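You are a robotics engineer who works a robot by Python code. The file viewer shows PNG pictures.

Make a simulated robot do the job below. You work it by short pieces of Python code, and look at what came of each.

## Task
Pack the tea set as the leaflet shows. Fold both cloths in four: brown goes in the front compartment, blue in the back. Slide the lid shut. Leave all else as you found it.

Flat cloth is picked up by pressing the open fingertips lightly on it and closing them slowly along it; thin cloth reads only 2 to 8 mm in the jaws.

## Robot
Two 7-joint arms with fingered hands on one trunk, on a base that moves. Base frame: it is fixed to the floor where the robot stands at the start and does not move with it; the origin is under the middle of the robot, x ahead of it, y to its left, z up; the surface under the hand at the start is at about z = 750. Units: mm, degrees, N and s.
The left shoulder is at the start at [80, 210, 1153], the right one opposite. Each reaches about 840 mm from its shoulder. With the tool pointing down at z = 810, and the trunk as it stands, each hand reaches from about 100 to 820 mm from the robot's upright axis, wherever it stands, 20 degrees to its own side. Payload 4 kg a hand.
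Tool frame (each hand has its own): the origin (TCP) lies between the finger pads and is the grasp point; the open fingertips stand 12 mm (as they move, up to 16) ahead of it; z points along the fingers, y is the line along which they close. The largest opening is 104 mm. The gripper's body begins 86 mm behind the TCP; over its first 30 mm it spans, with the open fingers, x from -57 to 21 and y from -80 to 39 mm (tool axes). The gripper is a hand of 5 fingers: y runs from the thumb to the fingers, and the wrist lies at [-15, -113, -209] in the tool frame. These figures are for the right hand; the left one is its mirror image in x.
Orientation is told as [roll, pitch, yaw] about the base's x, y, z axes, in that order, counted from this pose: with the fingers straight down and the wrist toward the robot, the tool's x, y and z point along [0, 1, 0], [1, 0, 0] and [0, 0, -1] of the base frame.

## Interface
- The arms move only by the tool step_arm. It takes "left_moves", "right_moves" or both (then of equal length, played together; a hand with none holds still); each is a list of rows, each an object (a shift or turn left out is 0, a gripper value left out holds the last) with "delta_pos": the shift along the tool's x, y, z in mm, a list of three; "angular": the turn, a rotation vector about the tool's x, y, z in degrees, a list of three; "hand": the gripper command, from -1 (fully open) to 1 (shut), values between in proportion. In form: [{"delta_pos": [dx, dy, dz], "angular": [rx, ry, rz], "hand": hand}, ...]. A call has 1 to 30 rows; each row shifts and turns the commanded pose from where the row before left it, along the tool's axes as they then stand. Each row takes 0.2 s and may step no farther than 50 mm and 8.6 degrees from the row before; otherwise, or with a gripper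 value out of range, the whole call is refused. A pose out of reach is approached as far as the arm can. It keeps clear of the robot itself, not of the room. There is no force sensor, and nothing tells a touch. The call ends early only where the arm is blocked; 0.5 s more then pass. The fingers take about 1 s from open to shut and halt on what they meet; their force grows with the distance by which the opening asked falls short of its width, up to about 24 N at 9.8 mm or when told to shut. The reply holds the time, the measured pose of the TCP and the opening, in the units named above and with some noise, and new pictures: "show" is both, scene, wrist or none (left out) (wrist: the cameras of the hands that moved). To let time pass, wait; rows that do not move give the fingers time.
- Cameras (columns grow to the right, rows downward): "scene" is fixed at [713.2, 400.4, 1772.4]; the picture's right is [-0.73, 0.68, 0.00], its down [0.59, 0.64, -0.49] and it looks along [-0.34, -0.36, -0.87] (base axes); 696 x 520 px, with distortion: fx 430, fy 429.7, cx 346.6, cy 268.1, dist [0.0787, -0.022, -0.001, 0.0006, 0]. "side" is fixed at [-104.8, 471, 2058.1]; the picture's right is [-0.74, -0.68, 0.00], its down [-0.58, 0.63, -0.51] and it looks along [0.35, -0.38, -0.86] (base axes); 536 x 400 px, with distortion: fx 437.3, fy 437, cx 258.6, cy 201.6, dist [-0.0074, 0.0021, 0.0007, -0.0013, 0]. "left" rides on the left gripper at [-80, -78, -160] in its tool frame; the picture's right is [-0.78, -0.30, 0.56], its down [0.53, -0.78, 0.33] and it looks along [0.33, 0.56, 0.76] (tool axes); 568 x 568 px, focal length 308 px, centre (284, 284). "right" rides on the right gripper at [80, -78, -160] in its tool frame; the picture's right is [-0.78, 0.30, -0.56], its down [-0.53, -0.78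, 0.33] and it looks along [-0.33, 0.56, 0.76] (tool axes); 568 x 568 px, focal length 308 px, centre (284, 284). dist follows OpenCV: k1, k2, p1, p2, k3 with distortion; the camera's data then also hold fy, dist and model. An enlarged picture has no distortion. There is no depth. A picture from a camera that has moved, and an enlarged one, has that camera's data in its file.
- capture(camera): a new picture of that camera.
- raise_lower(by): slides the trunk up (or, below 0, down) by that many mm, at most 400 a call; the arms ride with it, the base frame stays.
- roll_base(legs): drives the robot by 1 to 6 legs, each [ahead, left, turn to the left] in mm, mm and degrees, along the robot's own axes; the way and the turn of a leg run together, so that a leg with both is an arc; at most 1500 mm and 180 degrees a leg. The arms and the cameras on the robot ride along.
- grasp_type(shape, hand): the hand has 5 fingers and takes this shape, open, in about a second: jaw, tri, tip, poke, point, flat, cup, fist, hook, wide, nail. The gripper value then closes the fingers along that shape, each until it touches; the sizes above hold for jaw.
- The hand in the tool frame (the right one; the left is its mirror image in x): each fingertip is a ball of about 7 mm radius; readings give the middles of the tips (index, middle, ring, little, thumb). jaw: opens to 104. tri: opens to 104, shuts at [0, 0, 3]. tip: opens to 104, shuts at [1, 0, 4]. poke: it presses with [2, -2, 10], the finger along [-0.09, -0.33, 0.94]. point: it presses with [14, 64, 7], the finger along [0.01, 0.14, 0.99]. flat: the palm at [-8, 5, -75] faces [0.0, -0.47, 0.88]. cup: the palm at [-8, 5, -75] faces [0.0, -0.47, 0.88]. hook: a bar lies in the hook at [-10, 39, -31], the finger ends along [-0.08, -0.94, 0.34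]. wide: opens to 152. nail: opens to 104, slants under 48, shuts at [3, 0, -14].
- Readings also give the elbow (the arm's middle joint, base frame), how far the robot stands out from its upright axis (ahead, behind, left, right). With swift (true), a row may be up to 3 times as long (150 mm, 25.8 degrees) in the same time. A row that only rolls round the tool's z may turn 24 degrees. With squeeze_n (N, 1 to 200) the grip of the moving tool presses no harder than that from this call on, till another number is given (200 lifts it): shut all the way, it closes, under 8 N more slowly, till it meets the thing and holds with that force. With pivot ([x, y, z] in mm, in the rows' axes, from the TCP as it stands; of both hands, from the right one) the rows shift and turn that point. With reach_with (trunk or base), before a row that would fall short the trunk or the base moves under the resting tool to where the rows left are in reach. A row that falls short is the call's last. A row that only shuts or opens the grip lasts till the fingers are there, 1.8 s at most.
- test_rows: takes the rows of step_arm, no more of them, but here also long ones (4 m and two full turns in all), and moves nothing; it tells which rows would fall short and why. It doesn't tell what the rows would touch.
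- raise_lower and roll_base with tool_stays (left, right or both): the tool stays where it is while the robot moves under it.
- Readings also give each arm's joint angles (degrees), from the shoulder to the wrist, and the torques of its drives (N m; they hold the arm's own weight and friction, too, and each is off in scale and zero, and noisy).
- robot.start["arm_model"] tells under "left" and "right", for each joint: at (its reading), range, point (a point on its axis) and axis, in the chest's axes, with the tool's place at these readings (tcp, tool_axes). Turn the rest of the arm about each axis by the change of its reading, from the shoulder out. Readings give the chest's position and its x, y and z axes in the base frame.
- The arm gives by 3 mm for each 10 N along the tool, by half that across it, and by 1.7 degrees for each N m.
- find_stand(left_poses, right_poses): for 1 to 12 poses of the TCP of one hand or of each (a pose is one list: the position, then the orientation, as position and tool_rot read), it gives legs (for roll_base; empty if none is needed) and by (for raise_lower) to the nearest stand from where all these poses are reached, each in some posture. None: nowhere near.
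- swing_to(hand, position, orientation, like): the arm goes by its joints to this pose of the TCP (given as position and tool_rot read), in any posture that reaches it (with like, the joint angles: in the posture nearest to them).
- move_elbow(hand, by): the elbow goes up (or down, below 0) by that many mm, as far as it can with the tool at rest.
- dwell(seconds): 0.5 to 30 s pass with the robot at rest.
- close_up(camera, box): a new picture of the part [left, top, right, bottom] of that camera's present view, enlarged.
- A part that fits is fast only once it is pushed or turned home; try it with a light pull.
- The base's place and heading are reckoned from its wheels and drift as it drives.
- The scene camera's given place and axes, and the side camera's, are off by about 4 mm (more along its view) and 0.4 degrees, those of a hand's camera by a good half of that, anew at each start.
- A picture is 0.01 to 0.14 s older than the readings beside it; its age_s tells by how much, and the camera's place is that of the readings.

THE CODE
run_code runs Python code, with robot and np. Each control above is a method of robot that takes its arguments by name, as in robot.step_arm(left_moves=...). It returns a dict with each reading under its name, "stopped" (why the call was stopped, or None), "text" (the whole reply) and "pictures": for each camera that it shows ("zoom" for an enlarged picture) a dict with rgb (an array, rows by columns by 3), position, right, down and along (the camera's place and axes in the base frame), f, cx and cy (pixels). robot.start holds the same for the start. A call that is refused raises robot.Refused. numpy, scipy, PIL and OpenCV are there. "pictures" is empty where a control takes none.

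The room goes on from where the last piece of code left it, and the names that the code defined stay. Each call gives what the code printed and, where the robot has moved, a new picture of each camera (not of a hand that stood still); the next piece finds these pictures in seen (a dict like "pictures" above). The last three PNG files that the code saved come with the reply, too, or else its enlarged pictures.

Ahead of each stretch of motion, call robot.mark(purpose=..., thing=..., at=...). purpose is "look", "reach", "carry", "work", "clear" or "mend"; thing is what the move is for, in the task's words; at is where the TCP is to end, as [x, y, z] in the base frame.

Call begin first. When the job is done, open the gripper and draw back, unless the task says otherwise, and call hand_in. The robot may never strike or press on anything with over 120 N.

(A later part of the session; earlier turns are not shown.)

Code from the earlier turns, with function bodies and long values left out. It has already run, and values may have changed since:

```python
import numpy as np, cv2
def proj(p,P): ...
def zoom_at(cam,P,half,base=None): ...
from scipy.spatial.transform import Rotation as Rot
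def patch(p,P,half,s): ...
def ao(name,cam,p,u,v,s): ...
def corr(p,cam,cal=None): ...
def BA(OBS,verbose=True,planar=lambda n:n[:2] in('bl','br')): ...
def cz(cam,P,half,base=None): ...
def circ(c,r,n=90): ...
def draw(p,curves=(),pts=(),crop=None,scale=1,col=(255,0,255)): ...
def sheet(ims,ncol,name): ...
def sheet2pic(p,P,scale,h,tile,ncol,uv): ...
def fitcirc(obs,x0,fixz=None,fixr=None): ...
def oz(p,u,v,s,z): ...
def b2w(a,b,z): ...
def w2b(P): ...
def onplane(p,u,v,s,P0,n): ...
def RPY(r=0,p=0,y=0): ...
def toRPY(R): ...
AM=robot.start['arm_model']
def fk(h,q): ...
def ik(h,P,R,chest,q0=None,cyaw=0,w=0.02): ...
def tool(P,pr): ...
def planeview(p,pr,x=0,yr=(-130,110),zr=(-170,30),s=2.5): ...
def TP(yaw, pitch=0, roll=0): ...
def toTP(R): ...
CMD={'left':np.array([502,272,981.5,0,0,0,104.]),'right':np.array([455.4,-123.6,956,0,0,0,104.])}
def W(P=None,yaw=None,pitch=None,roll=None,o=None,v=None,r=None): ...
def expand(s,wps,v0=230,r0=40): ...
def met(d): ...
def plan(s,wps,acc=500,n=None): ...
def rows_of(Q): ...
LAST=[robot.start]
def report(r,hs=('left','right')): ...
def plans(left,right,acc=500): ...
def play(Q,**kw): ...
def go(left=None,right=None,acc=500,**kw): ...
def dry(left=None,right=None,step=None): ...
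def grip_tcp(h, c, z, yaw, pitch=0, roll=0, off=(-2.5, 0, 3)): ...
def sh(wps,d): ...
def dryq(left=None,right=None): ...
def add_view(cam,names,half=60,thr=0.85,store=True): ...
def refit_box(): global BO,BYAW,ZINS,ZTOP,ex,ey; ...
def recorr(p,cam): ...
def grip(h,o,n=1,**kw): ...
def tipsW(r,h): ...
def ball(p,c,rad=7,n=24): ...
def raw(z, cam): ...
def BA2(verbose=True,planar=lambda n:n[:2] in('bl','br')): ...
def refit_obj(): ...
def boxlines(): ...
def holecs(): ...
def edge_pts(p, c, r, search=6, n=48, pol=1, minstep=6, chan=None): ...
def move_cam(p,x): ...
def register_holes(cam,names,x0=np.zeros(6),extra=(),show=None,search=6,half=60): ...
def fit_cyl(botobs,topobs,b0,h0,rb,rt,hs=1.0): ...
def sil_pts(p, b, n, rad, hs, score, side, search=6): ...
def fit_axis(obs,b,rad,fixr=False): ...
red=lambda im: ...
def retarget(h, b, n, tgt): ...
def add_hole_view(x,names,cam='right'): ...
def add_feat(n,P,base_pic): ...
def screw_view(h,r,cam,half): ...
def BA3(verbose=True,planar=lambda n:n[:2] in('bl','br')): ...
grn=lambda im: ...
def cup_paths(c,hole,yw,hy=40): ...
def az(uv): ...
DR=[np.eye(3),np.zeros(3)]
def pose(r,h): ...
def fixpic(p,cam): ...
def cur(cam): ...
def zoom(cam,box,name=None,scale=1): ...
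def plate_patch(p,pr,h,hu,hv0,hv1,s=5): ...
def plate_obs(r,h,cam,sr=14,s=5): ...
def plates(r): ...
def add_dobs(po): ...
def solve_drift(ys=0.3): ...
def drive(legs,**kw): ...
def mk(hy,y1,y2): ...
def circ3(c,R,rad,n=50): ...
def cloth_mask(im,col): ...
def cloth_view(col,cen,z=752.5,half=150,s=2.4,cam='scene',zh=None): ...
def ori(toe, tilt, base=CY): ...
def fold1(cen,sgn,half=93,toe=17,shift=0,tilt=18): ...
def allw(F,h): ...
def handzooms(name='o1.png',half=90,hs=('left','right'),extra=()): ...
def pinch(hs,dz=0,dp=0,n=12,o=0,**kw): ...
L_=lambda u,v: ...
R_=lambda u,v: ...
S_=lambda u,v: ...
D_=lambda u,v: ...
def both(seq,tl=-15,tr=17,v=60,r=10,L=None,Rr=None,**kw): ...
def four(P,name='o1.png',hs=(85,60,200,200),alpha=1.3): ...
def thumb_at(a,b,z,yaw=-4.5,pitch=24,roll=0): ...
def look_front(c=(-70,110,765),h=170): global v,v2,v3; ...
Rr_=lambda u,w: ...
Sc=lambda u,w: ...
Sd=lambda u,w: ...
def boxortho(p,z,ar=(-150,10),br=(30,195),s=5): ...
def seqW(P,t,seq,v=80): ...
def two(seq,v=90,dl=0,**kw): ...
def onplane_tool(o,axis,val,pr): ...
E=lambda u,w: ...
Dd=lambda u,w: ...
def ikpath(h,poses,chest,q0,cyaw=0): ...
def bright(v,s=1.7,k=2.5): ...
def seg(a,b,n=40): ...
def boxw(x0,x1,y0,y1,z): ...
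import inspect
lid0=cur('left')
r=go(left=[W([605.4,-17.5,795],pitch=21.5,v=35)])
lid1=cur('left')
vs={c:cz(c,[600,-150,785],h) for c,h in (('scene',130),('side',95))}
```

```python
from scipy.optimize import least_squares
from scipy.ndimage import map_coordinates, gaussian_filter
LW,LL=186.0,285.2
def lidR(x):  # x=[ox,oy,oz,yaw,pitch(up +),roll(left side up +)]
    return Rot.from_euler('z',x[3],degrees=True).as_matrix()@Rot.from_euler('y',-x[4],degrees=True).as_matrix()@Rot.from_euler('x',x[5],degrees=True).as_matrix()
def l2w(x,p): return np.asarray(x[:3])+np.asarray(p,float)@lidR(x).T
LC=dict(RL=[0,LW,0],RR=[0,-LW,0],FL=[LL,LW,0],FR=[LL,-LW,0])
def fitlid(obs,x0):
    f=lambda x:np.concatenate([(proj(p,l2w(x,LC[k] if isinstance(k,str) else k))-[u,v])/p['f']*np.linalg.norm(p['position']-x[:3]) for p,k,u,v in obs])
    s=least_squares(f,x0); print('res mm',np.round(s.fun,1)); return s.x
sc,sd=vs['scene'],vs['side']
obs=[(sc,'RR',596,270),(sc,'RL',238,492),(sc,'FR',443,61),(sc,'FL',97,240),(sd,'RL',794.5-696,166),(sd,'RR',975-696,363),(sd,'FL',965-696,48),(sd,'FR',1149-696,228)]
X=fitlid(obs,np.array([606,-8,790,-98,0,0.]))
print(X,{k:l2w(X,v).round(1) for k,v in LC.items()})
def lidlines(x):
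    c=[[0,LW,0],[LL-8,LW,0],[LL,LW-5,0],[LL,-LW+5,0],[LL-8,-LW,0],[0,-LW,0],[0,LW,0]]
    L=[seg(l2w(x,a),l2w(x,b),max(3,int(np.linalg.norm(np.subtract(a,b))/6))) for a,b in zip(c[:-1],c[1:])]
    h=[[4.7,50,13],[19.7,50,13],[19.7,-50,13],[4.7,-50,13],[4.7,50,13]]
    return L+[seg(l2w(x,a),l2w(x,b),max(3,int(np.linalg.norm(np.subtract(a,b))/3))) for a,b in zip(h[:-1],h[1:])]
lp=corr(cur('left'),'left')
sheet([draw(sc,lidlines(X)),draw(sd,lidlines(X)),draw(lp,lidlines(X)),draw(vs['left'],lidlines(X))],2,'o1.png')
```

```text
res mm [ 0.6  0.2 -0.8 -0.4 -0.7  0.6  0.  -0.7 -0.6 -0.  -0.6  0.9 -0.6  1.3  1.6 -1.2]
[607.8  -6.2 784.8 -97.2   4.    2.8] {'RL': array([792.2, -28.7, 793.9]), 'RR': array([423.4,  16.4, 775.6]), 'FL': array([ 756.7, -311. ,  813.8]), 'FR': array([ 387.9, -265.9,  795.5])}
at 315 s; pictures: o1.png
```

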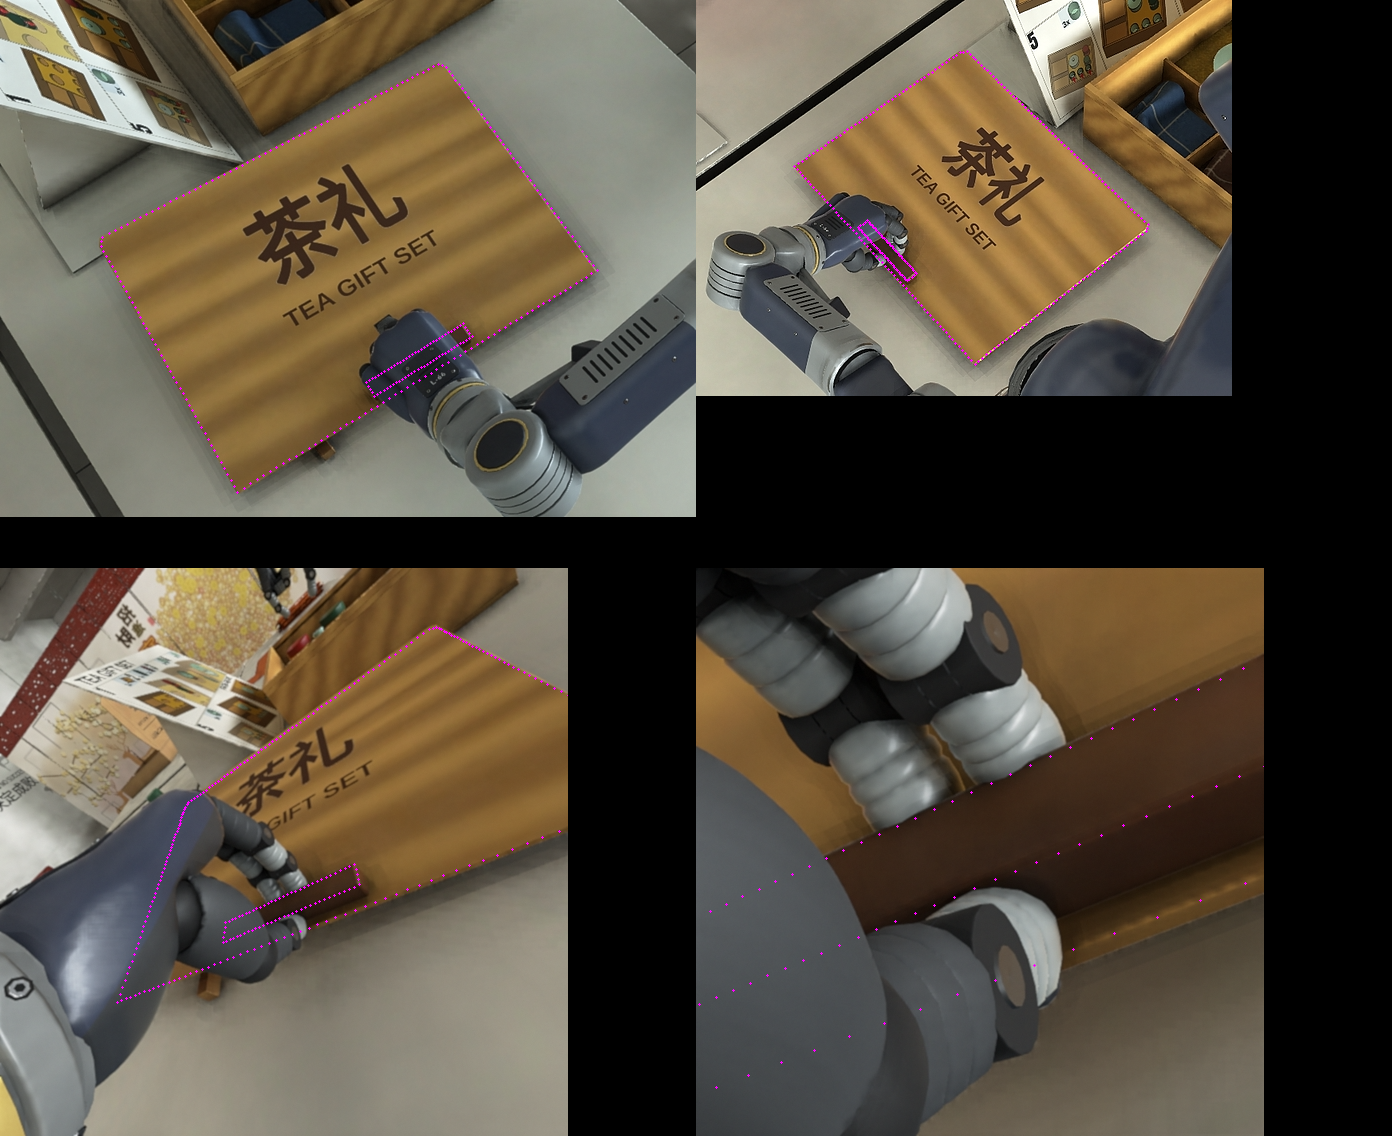

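```python
def edgefit(ps,x0,rng=4.0,verbose=True,edges=('F','L','R','B'),mask=None,prior=None):
    # fit the lid's outline (orange against other) in pictures ps
    x=np.array(x0,float)
    E={'F':([LL,LW-10,0],[LL,-LW+10,0],[1,0,0]),'L':([5,LW,0],[LL-12,LW,0],[0,1,0]),'R':([5,-LW,0],[LL-12,-LW,0],[0,-1,0]),'B':([0,LW-5,0],[0,-LW+5,0],[-1,0,0])}
    for it,rg in enumerate((rng,min(rng,3.0),2.0)):
        D=[]
        for p in ps:
            im=p['rgb'].astype(float); s=(im[...,0]-im[...,2])/(im.sum(2)+30); s=gaussian_filter(s,0.8); H_,W_=s.shape
            for k in edges:
                a,b,n=map(np.array,E[k])
                for t in np.linspace(0,1,40):
                    q=a+(b-a)*t
                    if (p['position']-x[:3])@lidR(x)@n-q@n>0: q=q+[0,0,-3.5]   # side face seen: outline is the lower edge
                    Q=l2w(x,q)
                    if (Q-p['position'])@p['along']<30: continue
                    u=proj(p,Q); tv=proj(p,l2w(x,q+(b-a)*0.01))-u; tv/=np.linalg.norm(tv); nv=np.array([-tv[1],tv[0]])
                    if nv@(proj(p,l2w(x,q+n))-u)<0: nv=-nv
                    mm=np.linalg.norm(Q-p['position'])/p['f']; R_=max(rg/mm,3)
                    ts=np.arange(-R_-3,R_+3.01,0.25); pts=u+ts[:,None]*nv
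                    if pts.min()<2 or pts[:,0].max()>W_-3 or pts[:,1].max()>H_-3: continue
                    v=map_coordinates(s,[pts[:,1],pts[:,0]],order=1); g=-np.gradient(v); g[:12]=0; g[-12:]=0; i=g.argmax()
                    if v[max(i-12,0)]>0.17 and v[min(i+12,len(v)-1)]<v[max(i-12,0)]-0.13: D.append((p,q,pts[i],nv,mm,k))
        def f(y):
            o=[(proj(p,l2w(y,q))-u)@nv*mm for p,q,u,nv,mm,k in D]
            if prior is not None: o+=list((y-prior[0])/prior[1])
            return np.array(o)
        s_=least_squares(f,x,loss='soft_l1',f_scale=0.6); x=s_.x
    if verbose:
        for i,p in enumerate(ps):
            print(i,{k:(int(m.sum()),round(float(np.median(s_.fun[:len(D)][m])),1)) for k in edges for m in [np.array([d[0] is p and d[5]==k for d in D])] if m.sum()})
        print('lid',x.round(2),{k:l2w(x,v).round(1).tolist() for k,v in LC.items()})
    return x
def inhand(x,r=None):
    P,R=pose(r or LAST[0],'left'); return R.T@(x[:3]-P),R.T@lidR(x)
def lidfrom(IH,P,R):
    o=P+R@IH[0]; e=Rot.from_matrix(R@IH[1]).as_euler('ZYX',degrees=True); return np.array([*o,e[0],-e[1],e[2]])
X=edgefit([sc,sd,lp],X); IH=inhand(X); print(IH[0])
r=robot.dwell(seconds=2); LAST[0]=r
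print(r['left_fingertips'],r['left_opening'])
sc,sd,lp=cz('scene',[600,-150,785],130),cz('side',[600,-150,785],95),corr(cur('left'),'left')
X=edgefit([sc,sd,lp],X); IH=inhand(X); print(IH[0])
```

```text
0 {'F': (40, 0.2), 'L': (40, 0.0), 'R': (40, 0.7), 'B': (29, 0.0)}
1 {'F': (40, 0.3), 'L': (40, 0.2), 'R': (40, 0.6), 'B': (28, -0.1)}
2 {'F': (12, -0.5), 'R': (21, -0.3), 'B': (17, 0.3)}
lid [608.9  -6.  785.1 -97.1   4.6   2.5] {'RL': [793.4, -28.4, 793.3], 'RR': [424.5, 16.4, 776.8], 'FL': [758.1, -310.5, 816.0], 'FR': [389.2, -265.7, 799.5]}
[  3.9 -12.9   5.5]
[[-8.9, 15.1, 4.4], [12.4, 13.7, 3.9], [24.7, -4.5, -64.8], [37.0, -5.5, -70.0], [-1.7, -12.6, 2.0]] 13.3
0 {'F': (23, 0.2), 'L': (25, -0.1), 'R': (24, 0.7), 'B': (26, 0.3)}
1 {'F': (36, 0.4), 'L': (40, 0.2), 'R': (39, -0.3), 'B': (26, 0.1)}
2 {'F': (9, -0.8), 'R': (13, -0.2), 'B': (13, 0.3)}
lid [604.4  -5.7 784.1 -87.5   2.5  -1. ] {'RL': [790.2, 2.4, 780.9], 'RR': [418.6, -13.8, 787.4], 'FL': [802.8, -282.3, 793.5], 'FR': [431.2, -298.4, 800.0]}
[ -1.1 -13.8   6.5]
at 317 s; pictures: scene, side, 1232_zoom.png, 1234_zoom.png
```

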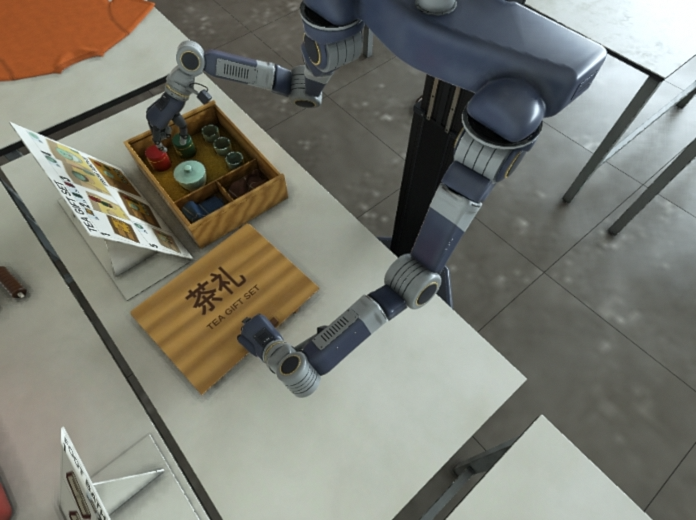

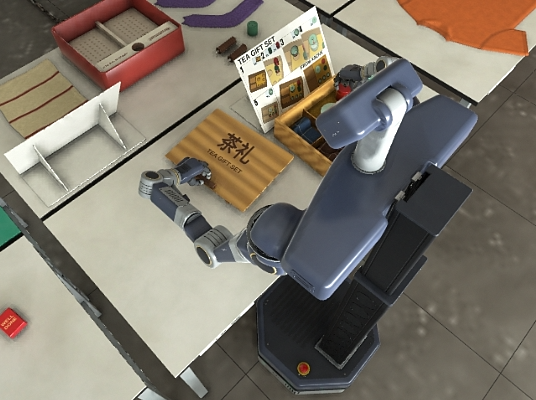

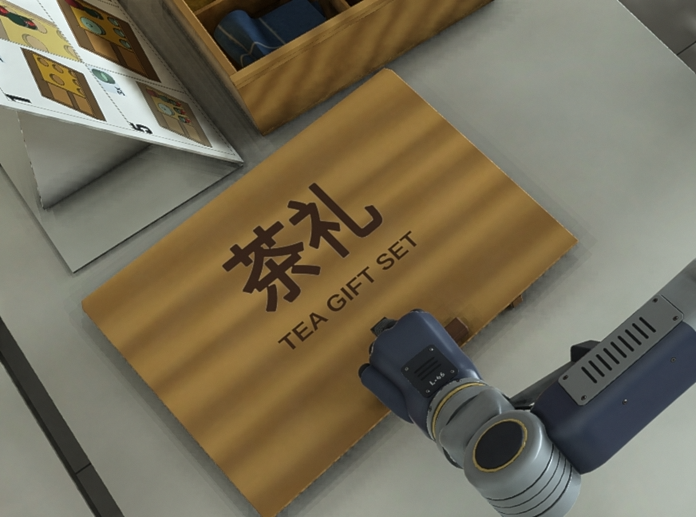

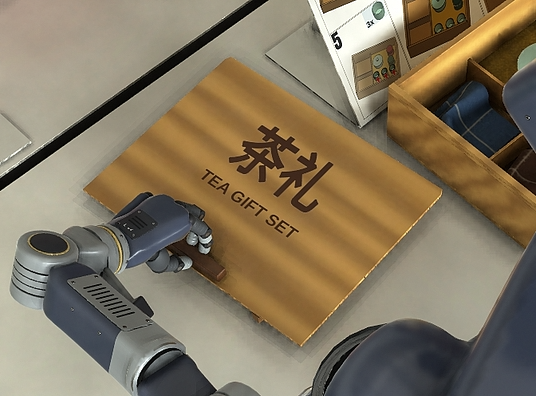

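```python
def track(x0,cams=('scene','side','left'),yaws=(0,-3,3,-6,6,-9,9),show=False,**kw):
    C=l2w(x0,[LL/2,0,0]); ps=[]
    for c in cams:
        if c=='scene': ps.append(cz(c,C,135))
        elif c=='side': ps.append(cz(c,C,100))
        else: ps.append(corr(cur(c),c))
    # coarse: choose the yaw whose outline best matches
    def score(x):
        sc_=0
        for p in ps:
            im=p['rgb'].astype(float); s=(im[...,0]-im[...,2])/(im.sum(2)+30); H_,W_=s.shape
            t=np.linspace(0.03,0.97,30)[:,None]
            for a,b,n in (([LL,LW,0],[LL,-LW,0],[1,0,0]),([0,LW,0],[LL,LW,0],[0,1,0]),([0,-LW,0],[LL,-LW,0],[0,-1,0]),([0,LW,0],[0,-LW,0],[-1,0,0])):
                q=np.array(a)+t*np.subtract(b,a); ui=proj(p,l2w(x,q-5*np.array(n))); uo=proj(p,l2w(x,q+5*np.array(n)))
                ok=(np.minimum(ui,uo).min(1)>0)&(np.maximum(ui,uo)[:,0]<W_-1)&(np.maximum(ui,uo)[:,1]<H_-1)&((l2w(x,q)-p['position'])@p['along']>30)
                sc_+=(map_coordinates(s,ui[ok].T[::-1],order=1)-map_coordinates(s,uo[ok].T[::-1],order=1)).sum()
        return sc_
    cand=[x0+np.array([0,0,0,dy,dp,dr]) for dy in np.arange(-12,12.1,1) for dp in (-3,0,3) for dr in (-2.5,0,2.5)]
    xb=max(cand,key=score)
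    x=edgefit(ps,xb,rng=7,verbose=False,**kw); x=edgefit(ps,x,rng=3,**kw)
    if show: sheet([draw(p,lidlines(x)) for p in ps],2,'o1.png')
    return x,ps
for i in range(4):
    X,ps=track(X); print(LAST[0]['t'],LAST[0]['left_fingertips'][:2],LAST[0]['left_fingertips'][4],LAST[0]['left_opening'],inhand(X)[0])
    LAST[0]=robot.dwell(seconds=0.5)
X,ps=track(X,show=True)
```

```text
0 {'F': (39, 0.0), 'L': (40, 0.2), 'R': (40, 0.8), 'B': (29, 0.2)}
1 {'F': (40, 0.4), 'L': (40, 0.4), 'R': (40, 0.0), 'B': (26, 0.3)}
2 {'F': (12, -1.1), 'R': (22, -0.3), 'B': (19, 0.3)}
lid [604.3  -5.8 783.9 -86.9   2.2  -1.2] {'RL': [790.0, 4.2, 779.8], 'RR': [418.6, -15.7, 787.9], 'FL': [805.4, -280.4, 790.7], 'FR': [434.1, -300.3, 798.8]}
316.5 [[-8.9, 15.1, 4.4], [12.4, 13.7, 3.9]] [-1.7, -12.6, 2.0] 13.3 [ -1.2 -13.8   6.8]
0 {'F': (40, -0.0), 'L': (40, -0.0), 'R': (40, 0.8), 'B': (31, -0.0)}
1 {'F': (40, 0.4), 'L': (40, 0.4), 'R': (40, 0.2), 'B': (28, -0.0)}
2 {'F': (12, -0.7), 'R': (25, -0.3), 'B': (18, 0.4)}
lid [603.8  -5.5 783.6 -89.6   1.4   0.8] {'RL': [789.8, -4.3, 786.2], 'RR': [417.8, -6.8, 781.1], 'FL': [791.5, -289.4, 793.3], 'FR': [419.6, -291.9, 788.2]}
317.0 [[-8.6, 13.9, 4.7], [8.6, 13.7, 3.9]] [-1.7, -12.6, 2.0] 12.9 [ -1.8 -14.1   6.9]
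0 {'F': (40, 0.3), 'L': (40, 0.3), 'R': (40, 0.8), 'B': (31, -0.3)}
1 {'F': (40, 0.0), 'L': (40, 0.4), 'R': (40, 0.6), 'B': (28, -0.3)}
2 {'F': (12, -0.4), 'R': (26, -0.2), 'B': (17, 0.9)}
lid [604.2  -5.3 783.8 -90.1   1.4   1.5] {'RL': [790.1, -5.4, 788.7], 'RR': [418.3, -5.1, 778.8], 'FL': [789.7, -290.5, 795.5], 'FR': [417.9, -290.3, 785.7]}
317.5 [[-8.6, 13.9, 4.7], [8.6, 13.7, 3.9]] [-1.7, -12.6, 2.0] 12.7 [ -1.3 -14.3   6.7]
0 {'F': (40, -0.0), 'L': (40, -0.8), 'R': (40, 0.6), 'B': (29, -0.3)}
1 {'F': (40, 0.0), 'L': (40, 0.4), 'R': (40, -2.5), 'B': (27, -0.7)}
2 {'F': (16, -0.2), 'R': (31, -0.3), 'B': (18, 1.2)}
lid [605.6 -20.  770.8 -92.5   0.2  -0.1] {'RL': [791.4, -28.1, 770.6], 'RR': [419.8, -11.9, 770.9], 'FL': [779.0, -313.0, 771.8], 'FR': [407.3, -296.8, 772.2]}
318.0 [[-7.8, 8.0, 2.1], [9.6, 3.9, -1.3]] [-1.0, 0.5, -0.9] 7.8 [ 0.2 -4.8 24.4]
0 {'F': (40, -0.0), 'L': (40, -1.0), 'R': (40, 0.8), 'B': (29, -0.0)}
1 {'F': (40, 0.0), 'L': (40, 0.4), 'R': (40, -2.1), 'B': (27, -0.7)}
2 {'F': (16, -0.4), 'R': (31, -0.3), 'B': (19, 1.2)}
lid [605.3 -20.  770.9 -92.5   0.2   0.1] {'RL': [791.1, -28.1, 771.1], 'RR': [419.5, -11.9, 770.6], 'FL': [778.7, -313.0, 772.1], 'FR': [407.0, -296.8, 771.6]}
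at 319 s; pictures: scene, left, side, o1.png
```

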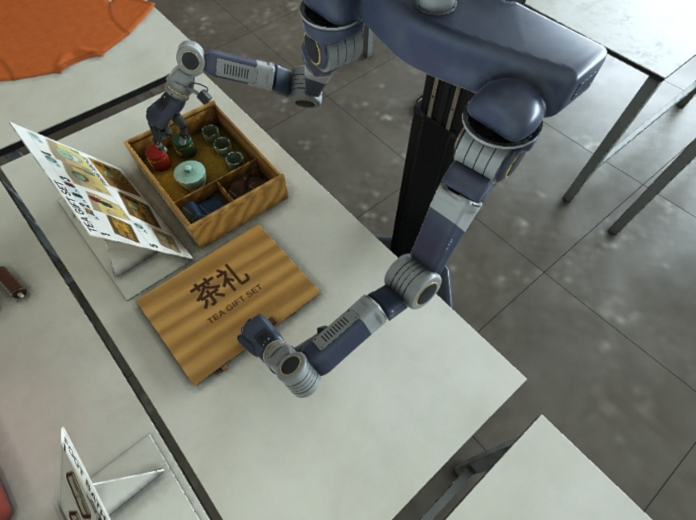

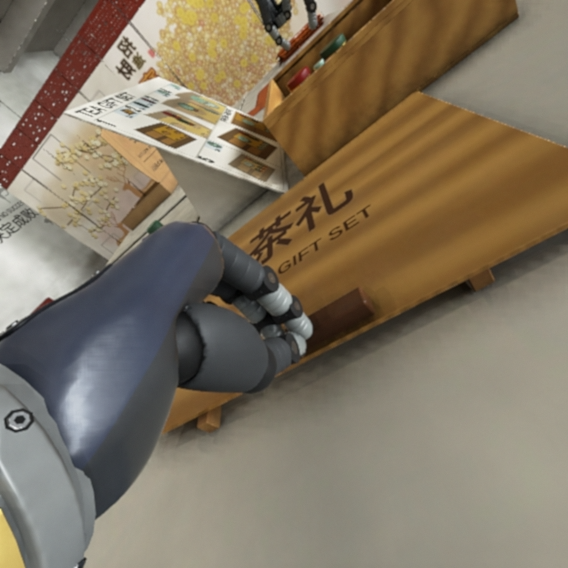

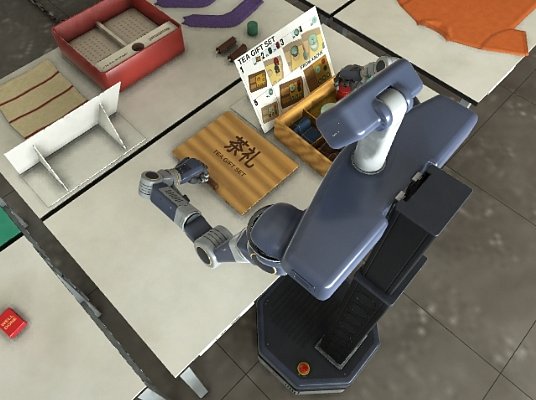

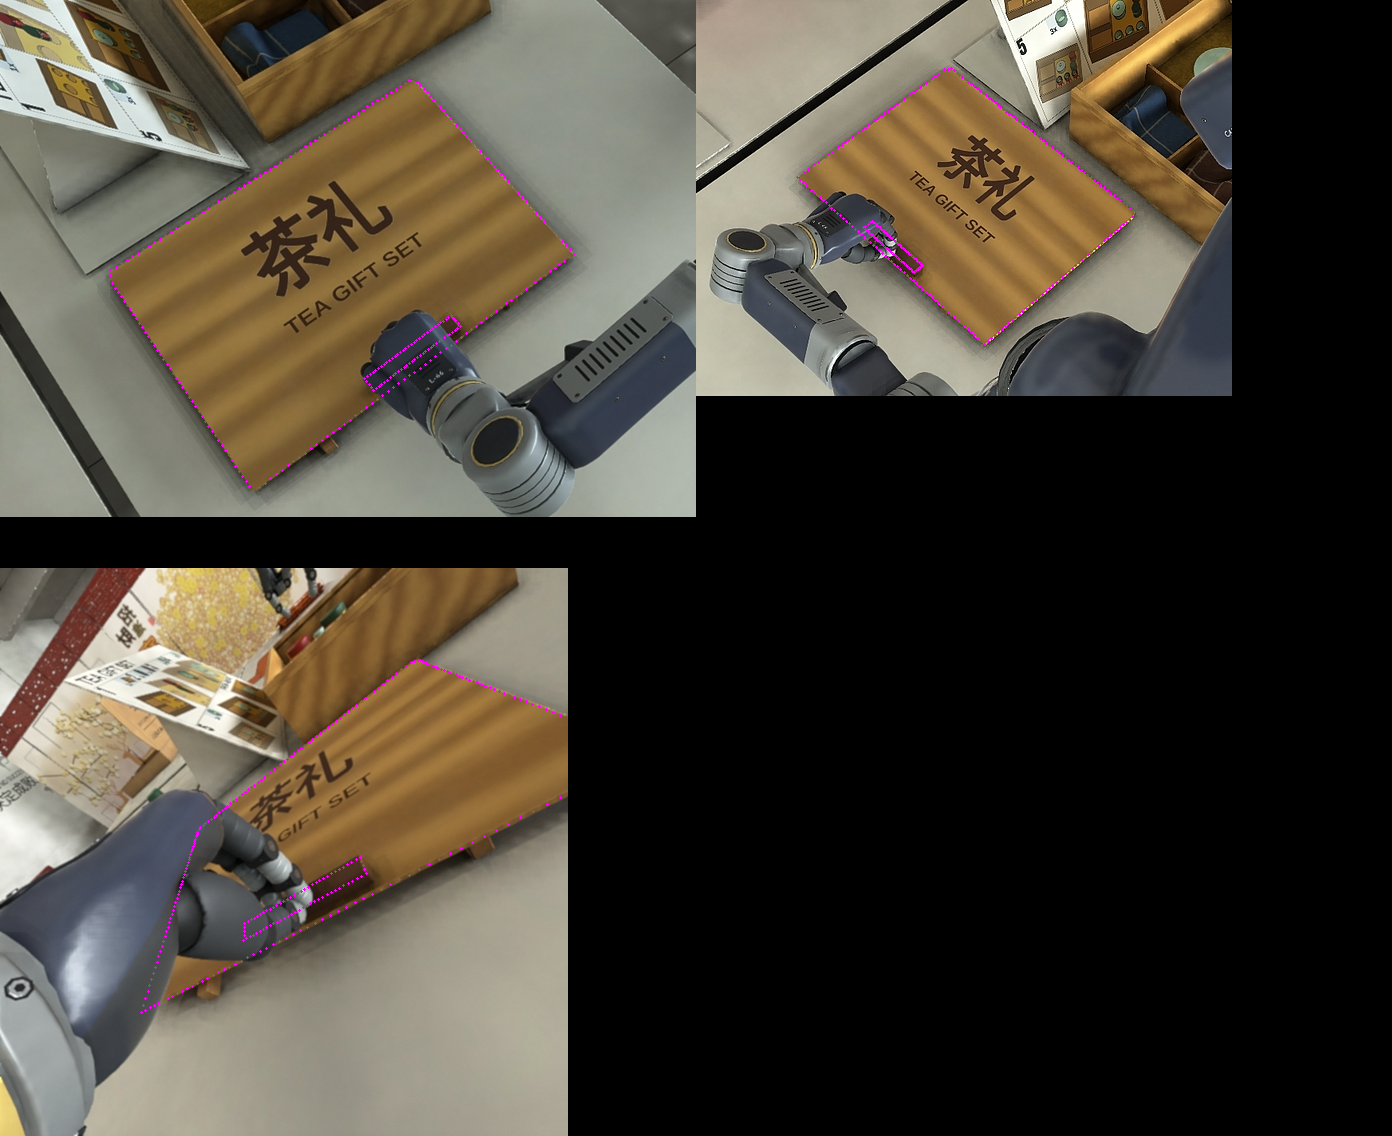

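```python
X0=np.array([605.3,-20.0,769.0,-92.5,0,0])   # lid at rest (z in hand readings)
PALM=np.array([-8,5,-75.]); PN=np.array([0,-0.47,0.88]); PN/=np.linalg.norm(PN); PD=np.array([0,PN[2],-PN[1]])
def TLh(pitch=7,u=11.1,w=9.3): return np.array([u,0,w]),TP(0,pitch,0)
def TRh(u,v,ang,tilt=0,gap=0):
    # palm centre under lid point (u,v); fingers point along ang (deg from +u toward +v); tilt>0 raises the fingertips
    Rr=TP(ang,-np.degrees(np.arctan2(0.47,0.88))+tilt,180)
    return np.array([u,v,-4-gap])-Rr@PALM,Rr
def onlid(x,T): return l2w(x,T[0]),lidR(x)@T[1]
def tilted(th,back=0,x0=X0):
    # lid turned nose-down about its leading lower edge, which is drawn back by 'back'
    e=l2w(x0,[LL-back,0,-4]); x=x0.copy(); x[4]=-th; x[:3]=e-lidR(x)@[LL,0,-4]; return x
T=TRh(100,-80,90); print(T[1]@PN,T[1]@PD)
r=LAST[0]; chest=np.array(r['chest position'])+DR[1]; qL=np.array(r['left_joint angles']); qR=np.array(r['right_joint angles'])
np.set_printoptions(suppress=True,precision=1,linewidth=200)
for th in (0,10,20,30,36):
    x=tilted(th,back=th*0.8); P,R=onlid(x,TLh()); q,e,pts=ik('left',P,R,chest,qL); qL=q; print('L',th,P,q,round(e,1),'el',pts[3],'wr',pts[5])
rng=np.random.default_rng(0)
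for ang in (90,70,50):
  for th in (25,33):
    x=tilted(th,back=th*0.8); d=np.array([np.cos(np.radians(ang)),np.sin(np.radians(ang))]); c=np.array([115,30])-115*d
    P,R=onlid(x,TRh(*c,ang)); S=[]
    for q0 in ([0,30,0,90,90,-30,90],[0,30,0,90,-90,30,0],[30,30,-20,90,0,20,150],[30,30,-20,90,0,20,-150],[30,30,-20,90,120,20,0],[30,30,-20,90,-120,20,0]):
        q,e,pts=ik('right',P,R,chest,np.array(q0,float)); 
        if e<2: S.append(np.round(q).tolist()+np.round(pts[3]).tolist())
    print(ang,th,'wrist',P+R@[-15,-113,-209],'cam',P+R@[80,-78,-160]); [print('   ',s) for s in S]
```

```text
[-0.  0.  1.] [0. 1. 0.]
L 0 [604.8 -31.1 778.3] [  2.3  45.3 -21.   40.3  59.2 -79.7 -87.9] 0.0 el [332.2 169.7 984.1] wr [625.9 106.2 972.2]
L 10 [604.9 -29.6 825.7] [  1.5  48.1 -25.3  50.1  51.4 -85.9 -74.5] 0.0 el [343.4 168.5 994.5] wr [ 624.4   72.  1040.6]
L 20 [604.6 -36.2 871.2] [ -1.7  53.9 -29.   53.4  45.8 -92.6 -64.3] 0.0 el [ 364.6  157.1 1017.4] wr [ 622.4   26.6 1100.7]
L 30 [604.  -50.4 913.6] [ -7.1  61.5 -32.4  51.   41.7 -98.7 -57. ] 0.0 el [ 387.2  133.5 1050.4] wr [ 620.   -28.5 1150.5]
L 36 [603.4 -62.4 936.9] [ -11.3   66.7  -34.5   46.8   39.7 -101.7  -54.1] 0.0 el [ 398.1  112.9 1074.3] wr [ 618.4  -65.3 1174.9]
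90 25 wrist [349.9 -87.1 783.1] cam [ 399.6 -186.7  767.2]
    [-21.0, 5.0, -21.0, 57.0, 55.0, 73.0, 158.0, 144.0, -269.0, 907.0]
    [-24.0, 5.0, -19.0, 57.0, -126.0, -73.0, -22.0, 143.0, -268.0, 907.0]
    [-9.0, 6.0, -36.0, 57.0, 57.0, 74.0, 157.0, 150.0, -275.0, 907.0]
    [86.0, -30.0, -72.0, 57.0, -15.0, 63.0, -172.0, 102.0, -110.0, 952.0]
    [10.0, 9.0, -62.0, 57.0, 65.0, 78.0, 156.0, 167.0, -289.0, 910.0]
    [-6.0, 6.0, -40.0, 57.0, -122.0, -75.0, -23.0, 152.0, -276.0, 908.0]
90 33 wrist [350. -85. 809.] cam [ 399.8 -181.5  779.7]
    [-21.0, 4.0, -20.0, 64.0, 58.0, 71.0, 160.0, 135.0, -272.0, 907.0]
    [-23.0, 4.0, -19.0, 64.0, -122.0, -71.0, -20.0, 135.0, -272.0, 907.0]
    [-5.0, 4.0, -39.0, 64.0, 60.0, 72.0, 159.0, 140.0, -278.0, 907.0]
    [79.0, -29.0, -74.0, 64.0, -2.0, 57.0, -172.0, 85.0, -122.0, 947.0]
    [9.0, 6.0, -56.0, 64.0, 64.0, 74.0, 159.0, 148.0, -285.0, 908.0]
    [-3.0, 4.0, -41.0, 64.0, -119.0, -72.0, -21.0, 141.0, -278.0, 907.0]
70 25 wrist [373.1  -0.9 823.8] cam [ 386.6 -110.5  802.5]
    [-41.0, 18.0, -11.0, 51.0, 77.0, 87.0, 137.0, 190.0, -221.0, 916.0]
    [-42.0, 18.0, -9.0, 51.0, -104.0, -87.0, -42.0, 188.0, -219.0, 916.0]
    [-38.0, 18.0, -16.0, 51.0, 79.0, 88.0, 137.0, 194.0, -225.0, 916.0]
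    [-22.0, 21.0, -44.0, 51.0, 92.0, 94.0, 137.0, 224.0, -243.0, 922.0]
    [-33.0, 19.0, -25.0, 51.0, -97.0, -90.0, -43.0, 203.0, -231.0, 917.0]
70 33 wrist [372.9  -5.3 861.3] cam [ 386.5 -110.9  825.1]
    [-39.0, 15.0, -11.0, 61.0, 81.0, 85.0, 136.0, 181.0, -231.0, 913.0]
    [-40.0, 15.0, -10.0, 61.0, -100.0, -84.0, -44.0, 179.0, -230.0, 913.0]
    [-32.0, 16.0, -22.0, 61.0, 84.0, 87.0, 136.0, 190.0, -238.0, 914.0]
    [102.0, -64.0, -45.0, 61.0, -45.0, 67.0, -172.0, 176.0, 7.0, 1089.0]
    [91.0, -25.0, -111.0, 61.0, 46.0, 68.0, 145.0, 115.0, -144.0, 933.0]
    [-28.0, 16.0, -28.0, 61.0, -94.0, -88.0, -44.0, 196.0, -243.0, 915.0]
50 25 wrist [427.5  72.6 859.1] cam [403.  -35.1 837.9]
    [-50.0, 37.0, 3.0, 31.0, 83.0, 99.0, 131.0, 237.0, -139.0, 956.0]
    [-50.0, 37.0, 4.0, 31.0, -98.0, -98.0, -49.0, 236.0, -138.0, 956.0]
    [-56.0, 38.0, 21.0, 30.0, 70.0, 95.0, 132.0, 221.0, -123.0, 959.0]
    [-40.0, 38.0, -27.0, 31.0, 106.0, 105.0, 131.0, 269.0, -162.0, 961.0]
    [-48.0, 37.0, -2.0, 31.0, -93.0, -100.0, -49.0, 242.0, -143.0, 956.0]
50 33 wrist [427.   62.5 906.9] cam [402.8 -41.2 870.8]
    [-51.0, 32.0, 5.0, 47.0, 86.0, 96.0, 125.0, 222.0, -154.0, 943.0]
    [-51.0, 32.0, 6.0, 47.0, -94.0, -95.0, -55.0, 220.0, -153.0, 943.0]
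    [-53.0, 32.0, 10.0, 47.0, 84.0, 94.0, 125.0, 217.0, -149.0, 944.0]
    [-36.0, 34.0, -26.0, 47.0, 105.0, 104.0, 126.0, 261.0, -185.0, 948.0]
    [-45.0, 32.0, -7.0, 47.0, -87.0, -99.0, -55.0, 235.0, -166.0, 943.0]
at 319 s; pictures: none, as the robot has not moved
```

```python
robot.mark(purpose='mend',thing='lid',at=[452,-589,884])
r=robot.grasp_type(shape='flat',hand='right'); LAST[0]=r; CMD['right'][6]=104
tp=np.array(r['right_fingertips']); print(tp,r['right_opening']); print('normal',(tp-PALM)@PN,'along',(tp-PALM)@PD)
P,R=pose(r,'right')
vs=four(P+R@[0,0,-80],hs=(70,60,200,284))
```

```text
[[ 10.7  92.9 -21.2]
 [-10.6 100.1 -13.5]
 [-31.9  94.1 -19.6]
 [-55.7  67.6 -29. ]
 [ 46.4  53.7 -44.4]] 95.8
normal [ 6.   9.4  6.9 11.1  4. ] along [102.9 112.9 104.7  76.9  57.4]
at 320 s; pictures: scene, right, side, o1.png
```

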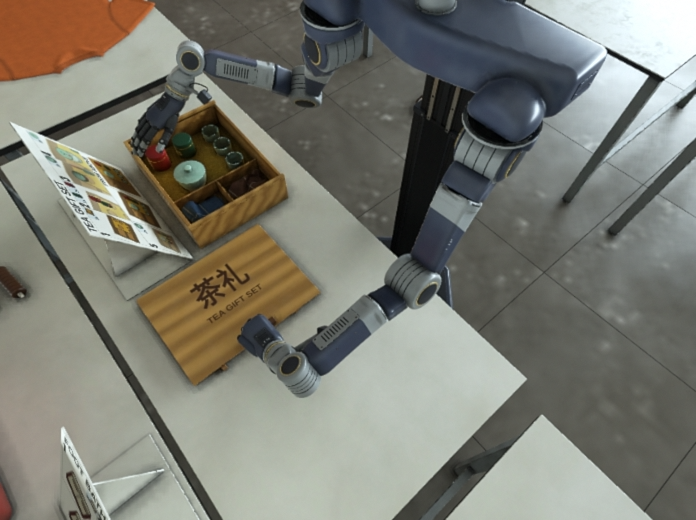

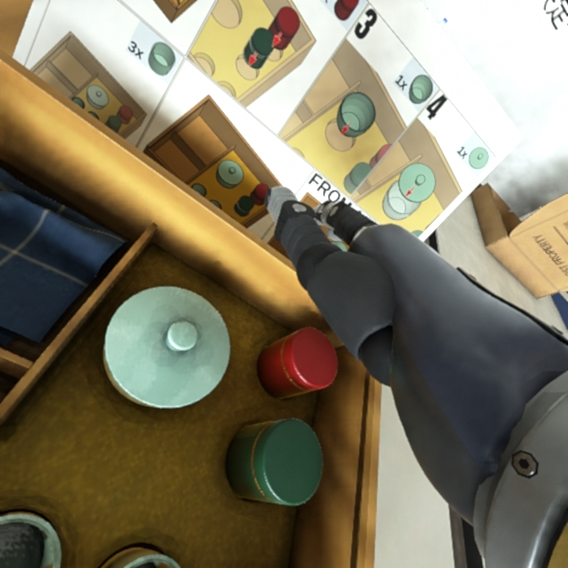

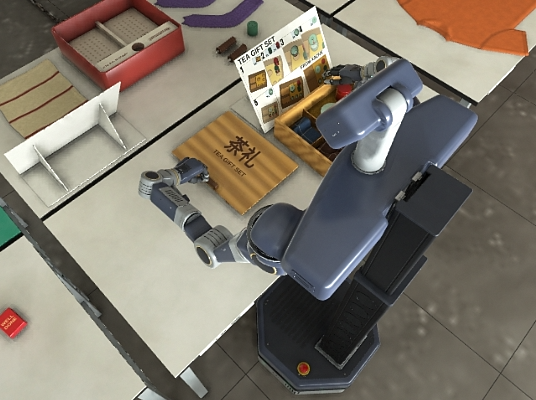

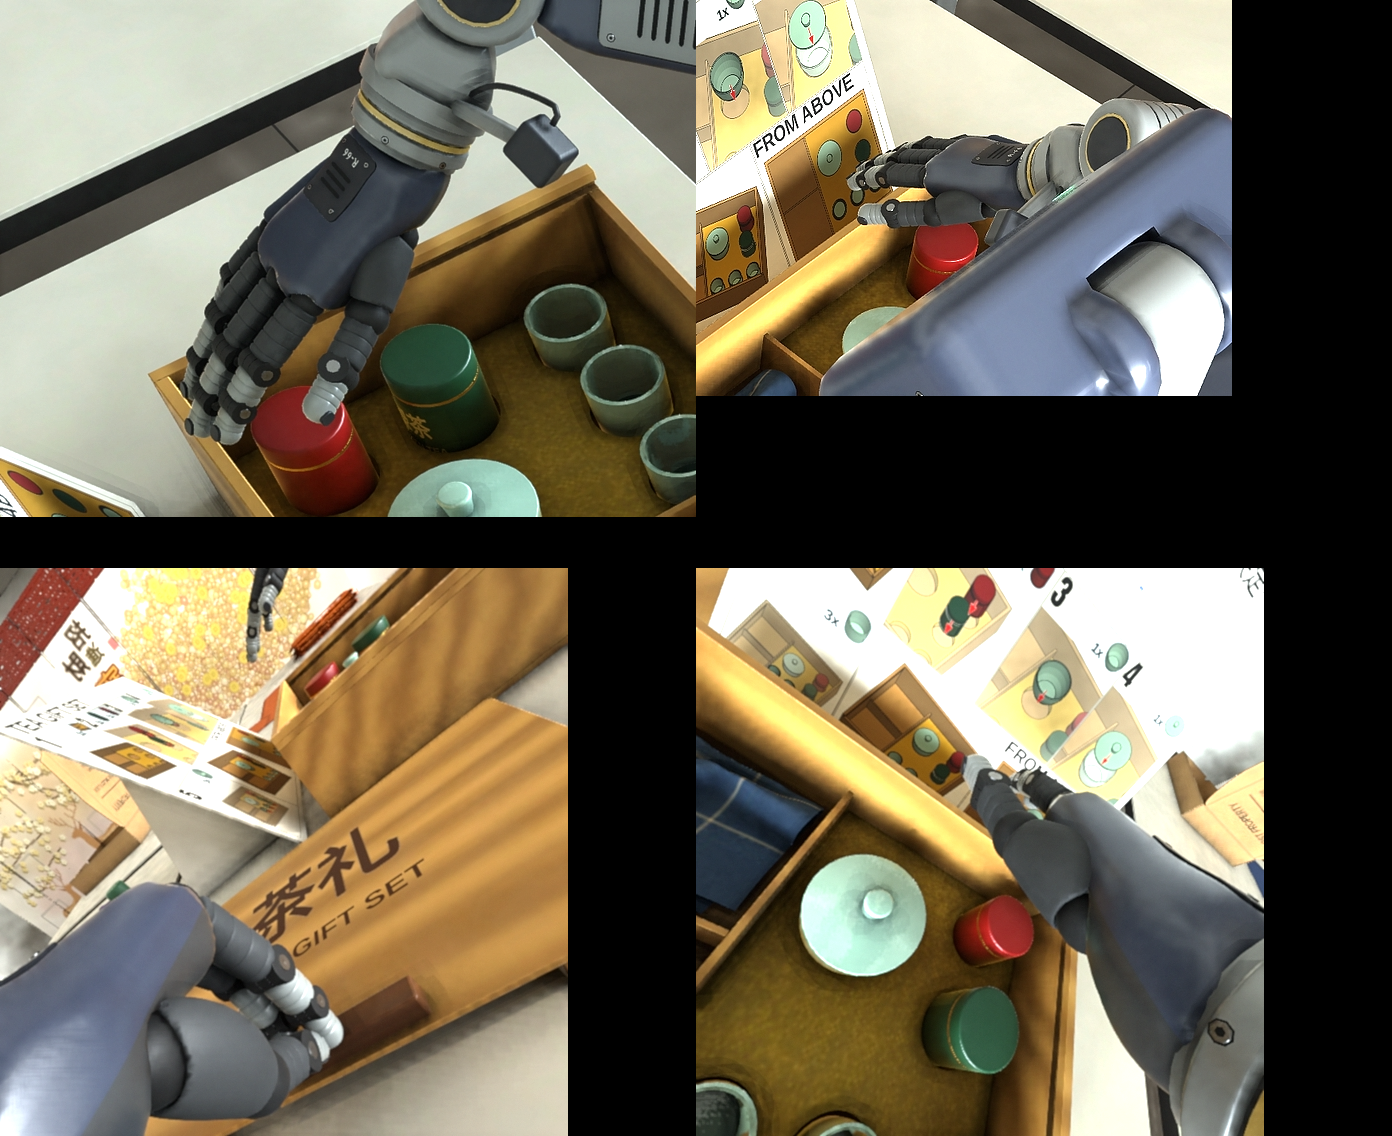

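```python
from scipy.spatial.transform import Slerp
from scipy.interpolate import CubicSpline, PchipInterpolator
WR={'right':np.array([-15,-113,-209.]),'left':np.array([15,-113,-209.])}
SPR=[(WR['right'],50),([-15,-80,-165],45),([-12,-45,-125],38),([-25,0,-92],24),([5,0,-92],24),([20,-10,-85],22),([80,-78,-160],28),([46,54,-46],9),([32,25,-65],14),([-56,68,-33],9),([-32,96,-23],9),([-11,104,-19],9),([11,96,-23],9),([-35,50,-55],13),([5,55,-52],13)]
SPL=[(WR['left'],50),([15,-80,-165],45),([12,-40,-115],40),([15,0,-80],38),([-80,-78,-160],28),([0,-20,-10],14),([0,25,-15],16),([0,-45,-55],22)]
def spheres(h,P,R,pts=None):
    S=[(P+R@np.array(c,float),r_) for c,r_ in (SPR if h=='right' else SPL)]
    if pts is not None:
        for t in np.linspace(0,1,6): S.append((pts[3]+(pts[5]-pts[3])*t,55-8*t))
        for t in np.linspace(0,1,5): S.append((pts[1]+(pts[3]-pts[1])*t,58))
    return S
def dbox(p,lo,hi):
    d=np.maximum(np.array(lo)-p,p-np.array(hi)); return np.linalg.norm(np.maximum(d,0))+min(d.max(),0)
def clear(S,x=None,SL=None,base=None):
    o={'table':min(dbox(c,[180,-1200,715],[1000,420,751])-r_ for c,r_ in S),
       'box':min(dbox(np.array([*w2b(c)[:2],c[2]]),[-148,-191,751],[148,191,853])-r_ for c,r_ in S)}
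    if x is not None: o['lid']=min(dbox(lidR(x).T@(c-x[:3]),[0,-LW,-4],[LL,LW,0])-r_ for c,r_ in S)
    if SL is not None: o['left']=min(np.linalg.norm(c-d)-r_-s for c,r_ in S for d,s in SL)
    if base is not None: o['col']=min(np.linalg.norm(c[:2]-base[:2])-r_ for c,r_ in S[:-5])
    return {k:int(v) for k,v in o.items()}
def rowsP(L):
    return [{'delta_pos':[float(v) for v in a[1].T@(b[0]-a[0])],'angular':[float(v) for v in Rot.from_matrix(a[1].T@b[1]).as_rotvec(degrees=True)],'hand':float(np.clip(1-b[2]/52,-1,1))} for a,b in zip(L[:-1],L[1:])]
def curP(h): return (CMD[h][:3].copy(),TP(*CMD[h][3:6]),CMD[h][6])
def steps(L): 
    R_=rowsP(L); return len(R_),round(max(np.linalg.norm(q['delta_pos']) for q in R_),1),round(max(np.linalg.norm(q['angular']) for q in R_),1)
def playP(D,**kw):
    D={h:[curP(h)]+list(L[1:]) for h,L in D.items()}
    n=len(next(iter(D.values())))-1; parts=int(np.ceil(n/30)); cuts=np.linspace(0,n,parts+1).round().astype(int)
    for a,b in zip(cuts[:-1],cuts[1:]):
        r=robot.step_arm(**{h+'_moves':rowsP(L[a:b+1]) for h,L in D.items()},**kw)
        for h,L in D.items(): CMD[h]=np.array([*L[b][0],*toTP(L[b][1]),L[b][2]])
        LAST[0]=r
        if r['stopped']: print('STOPPED',r['stopped']); print(r['text']); break
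    report(r,D.keys()); return r
def dryP(D):
    n=len(next(iter(D.values())))-1; idx=np.unique(np.linspace(0,n,min(n,30)+1).round().astype(int))
    r=robot.test_rows(**{h+'_moves':rowsP([L[i] for i in idx]) for h,L in D.items()})
    return str(n)+' rows: '+' / '.join(l[:260] for l in r['text'].split('\n') if 'fingertips' not in l)
def ease(n,ramp=3):
    v=np.minimum(1,np.minimum(np.arange(n)+0.7,n-np.arange(n)-0.3)/ramp); return np.concatenate([[0],np.cumsum(v)/v.sum()])
def palmup(wr,yaw,tilt=0,bank=0):
    R=Rot.from_euler('z',yaw,degrees=True).as_matrix()@Rot.from_euler('y',-tilt,degrees=True).as_matrix()@Rot.from_euler('x',bank,degrees=True).as_matrix()@TP(0,-np.degrees(np.arctan2(0.47,0.88)),180)
    return np.array(wr,float)-R@WR['right'],R
r=LAST[0]; chest=np.array(r['chest position'])+DR[1]; qL=np.array(r['left_joint angles']); qR=np.array(r['right_joint angles'])
P,R=onlid(X0,TLh()); q,e,pts=ik('left',P,R,chest,qL); SL0=spheres('left',P,R,pts)
for wr,yw,tl in (([250,-170,835],55,0),([250,-210,835],55,0),([240,-230,835],52,0),([260,-250,835],62,0),([230,-280,835],50,0)):
    P,R=palmup(wr,yw,tl,10); q,e,pts=ik('right',P,R,chest,np.array([10,0,-30,70,-110,-70,-20.]))
    print(wr,yw,q,round(e,1),'el',pts[3],'tip',P+R@[-11,104,-19],clear(spheres('right',P,R,pts),X0,SL0,chest))
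P,R,_=curP('right'); print(P+R@WR['right'],qR)
```

```text
[250, -170, 835] 55 [ -78.   -25.    19.7   88.4 -164.   -49.7    4.2] 0.0 el [  96.  -404.9  943.4] tip [423.7  51.3 898.7] {'table': 34, 'box': 58, 'lid': 63, 'left': 64, 'col': 176}
[250, -210, 835] 55 [ -78.1  -31.3   21.6   90.3 -164.   -53.     7.8] 0.0 el [  90.  -432.   960.5] tip [423.7  11.3 898.7] {'table': 34, 'box': 41, 'lid': 62, 'left': 86, 'col': 199}
[240, -230, 835] 52 [ -73.   -34.3   19.2   91.7 -164.   -55.     7.7] 0.0 el [  72.2 -440.3  970.1] tip [425.  -18.  898.7] {'table': 34, 'box': 38, 'lid': 67, 'left': 101, 'col': 204}
[260, -250, 835] 62 [ -86.6  -38.5   26.7   90.5 -164.   -57.8   14.4] 0.0 el [ 111.4 -465.5  983.7] tip [405.4  -9.1 898.7] {'table': 34, 'box': 7, 'lid': 56, 'left': 111, 'col': 232}
[230, -280, 835] 50 [ -70.1  -41.6   20.2   92.6 -164.   -60.4   11.5] 0.0 el [  53.4 -463.8  995.3] tip [422.3 -74.6 898.7] {'table': 34, 'box': -2, 'lid': 73, 'left': 144, 'col': 235}
[ 317.9 -594.8 1080. ] [ 99.6  38.7 -57.5  89.4  56.5 -72.3 -32. ]
at 320 s; pictures: none, as the robot has not moved
```

```python
def ikm(h,P,R,chest,q0,cyaw=0):
    m=AM[h]; rg=np.array(m['range']); mid=rg.mean(1); hw=(rg[:,1]-rg[:,0])/2
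    Rc=Rot.from_euler('z',cyaw,degrees=True).as_matrix(); Pc=Rc.T@(np.array(P)-chest); Rr=Rc.T@R
    q0=np.clip(np.array(q0,float),rg[:,0]+1,rg[:,1]-1)
    def f(q):
        p,r_,_=fk(h,q); return np.concatenate([p-Pc,200*Rot.from_matrix(r_@Rr.T).as_rotvec(),1.0*((q-mid)/hw)**3])
    s=least_squares(f,q0,bounds=(rg[:,0],rg[:,1]),x_scale=30,max_nfev=80); p,r_,pts=fk(h,s.x)
    return s.x,np.linalg.norm(s.fun[:6]),pts@Rc.T+chest
def TR2(ang,u=115,v=30):
    d=np.array([np.cos(np.radians(ang)),np.sin(np.radians(ang))]); c=np.array([u,v])-110*d; return TRh(*c,ang,gap=10)
c0=np.array([0,0,1207.])
for ang in (75,55):
  for hx,hy,yw in ((480,130,0),(400,130,0),(400,130,-25),(450,100,-25),(480,60,-50),(450,130,-50)):
    x=np.array([hx,hy,844,yw,0,0.]); P,R=onlid(x,TR2(ang))
    q,e,pts=ikm('right',P,R,c0,[0,20,-50,70,-130,-70,0])
    print(ang,(hx,hy,yw),q,round(e,1),'el',pts[3],'wr',pts[5])
```

```text
75 (480, 130, 0) [ -12.    45.9 -109.3    2.  -124.5  -84.3   38.9] 20.0 el [ 296.8 -183.3 1003.8] wr [ 494.7 -111.9  788.9]
75 (400, 130, 0) [   1.6   43.8 -113.3   24.8 -130.3  -82.8   24.2] 0.0 el [ 290.6 -234.9  996.8] wr [ 436.5 -106.4  767.5]
75 (400, 130, -25) [  24.7   34.8 -115.6   52.3 -124.6  -69.5   -7.5] 0.0 el [ 232.1 -301.5  966.1] wr [333.2 -99.7 767.4]
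75 (450, 100, -25) [  21.5   38.6 -112.2   43.8 -125.1  -71.5    1.9] 0.0 el [ 250.5 -298.6  977.9] wr [ 383.2 -129.7  767.5]
75 (480, 60, -50) [  38.4   27.9 -111.4   55.8 -119.5  -69.1  -21.8] 0.0 el [ 181.4 -316.6  945.9] wr [ 322.4 -119.9  767.4]
75 (450, 130, -50) [  22.6   23.1 -101.7   54.4 -116.   -70.8  -30.5] 0.0 el [ 182.3 -275.4  933.1] wr [292.4 -49.9 767.4]
55 (480, 130, 0) [  -6.9   41.9 -101.6   20.9 -117.7  -74.3   11.5] 0.0 el [ 281.9 -205.6  987.1] wr [430.1 -63.5 767.5]
55 (400, 130, 0) [  10.9   36.4 -109.5   45.4 -122.3  -69.9   -4.1] 0.0 el [ 254.5 -263.7  970.3] wr [350.1 -63.5 767.4]
55 (400, 130, -25) [  15.3   22.6 -100.1   54.1 -115.6  -71.1  -31.5] 0.0 el [ 187.  -260.8  931.8] wr [273.  -24.2 767.4]
55 (450, 100, -25) [  16.3   27.8  -99.4   49.7 -115.2  -69.5  -24. ] 0.0 el [ 209.2 -269.7  943.6] wr [323.  -54.2 767.4]
55 (480, 60, -50) [   9.9   18.2  -79.8   50.2 -111.2  -76.8  -41.6] 0.0 el [ 163.4 -245.5  921.3] wr [299.7 -26.1 767.4]
55 (450, 130, -50) [ -20.9   19.7  -58.    43.1 -106.8  -82.5  -46.4] 0.0 el [ 168.9 -193.9  921.3] wr [269.7  43.9 767.4]
at 320 s; pictures: none, as the robot has not moved
```

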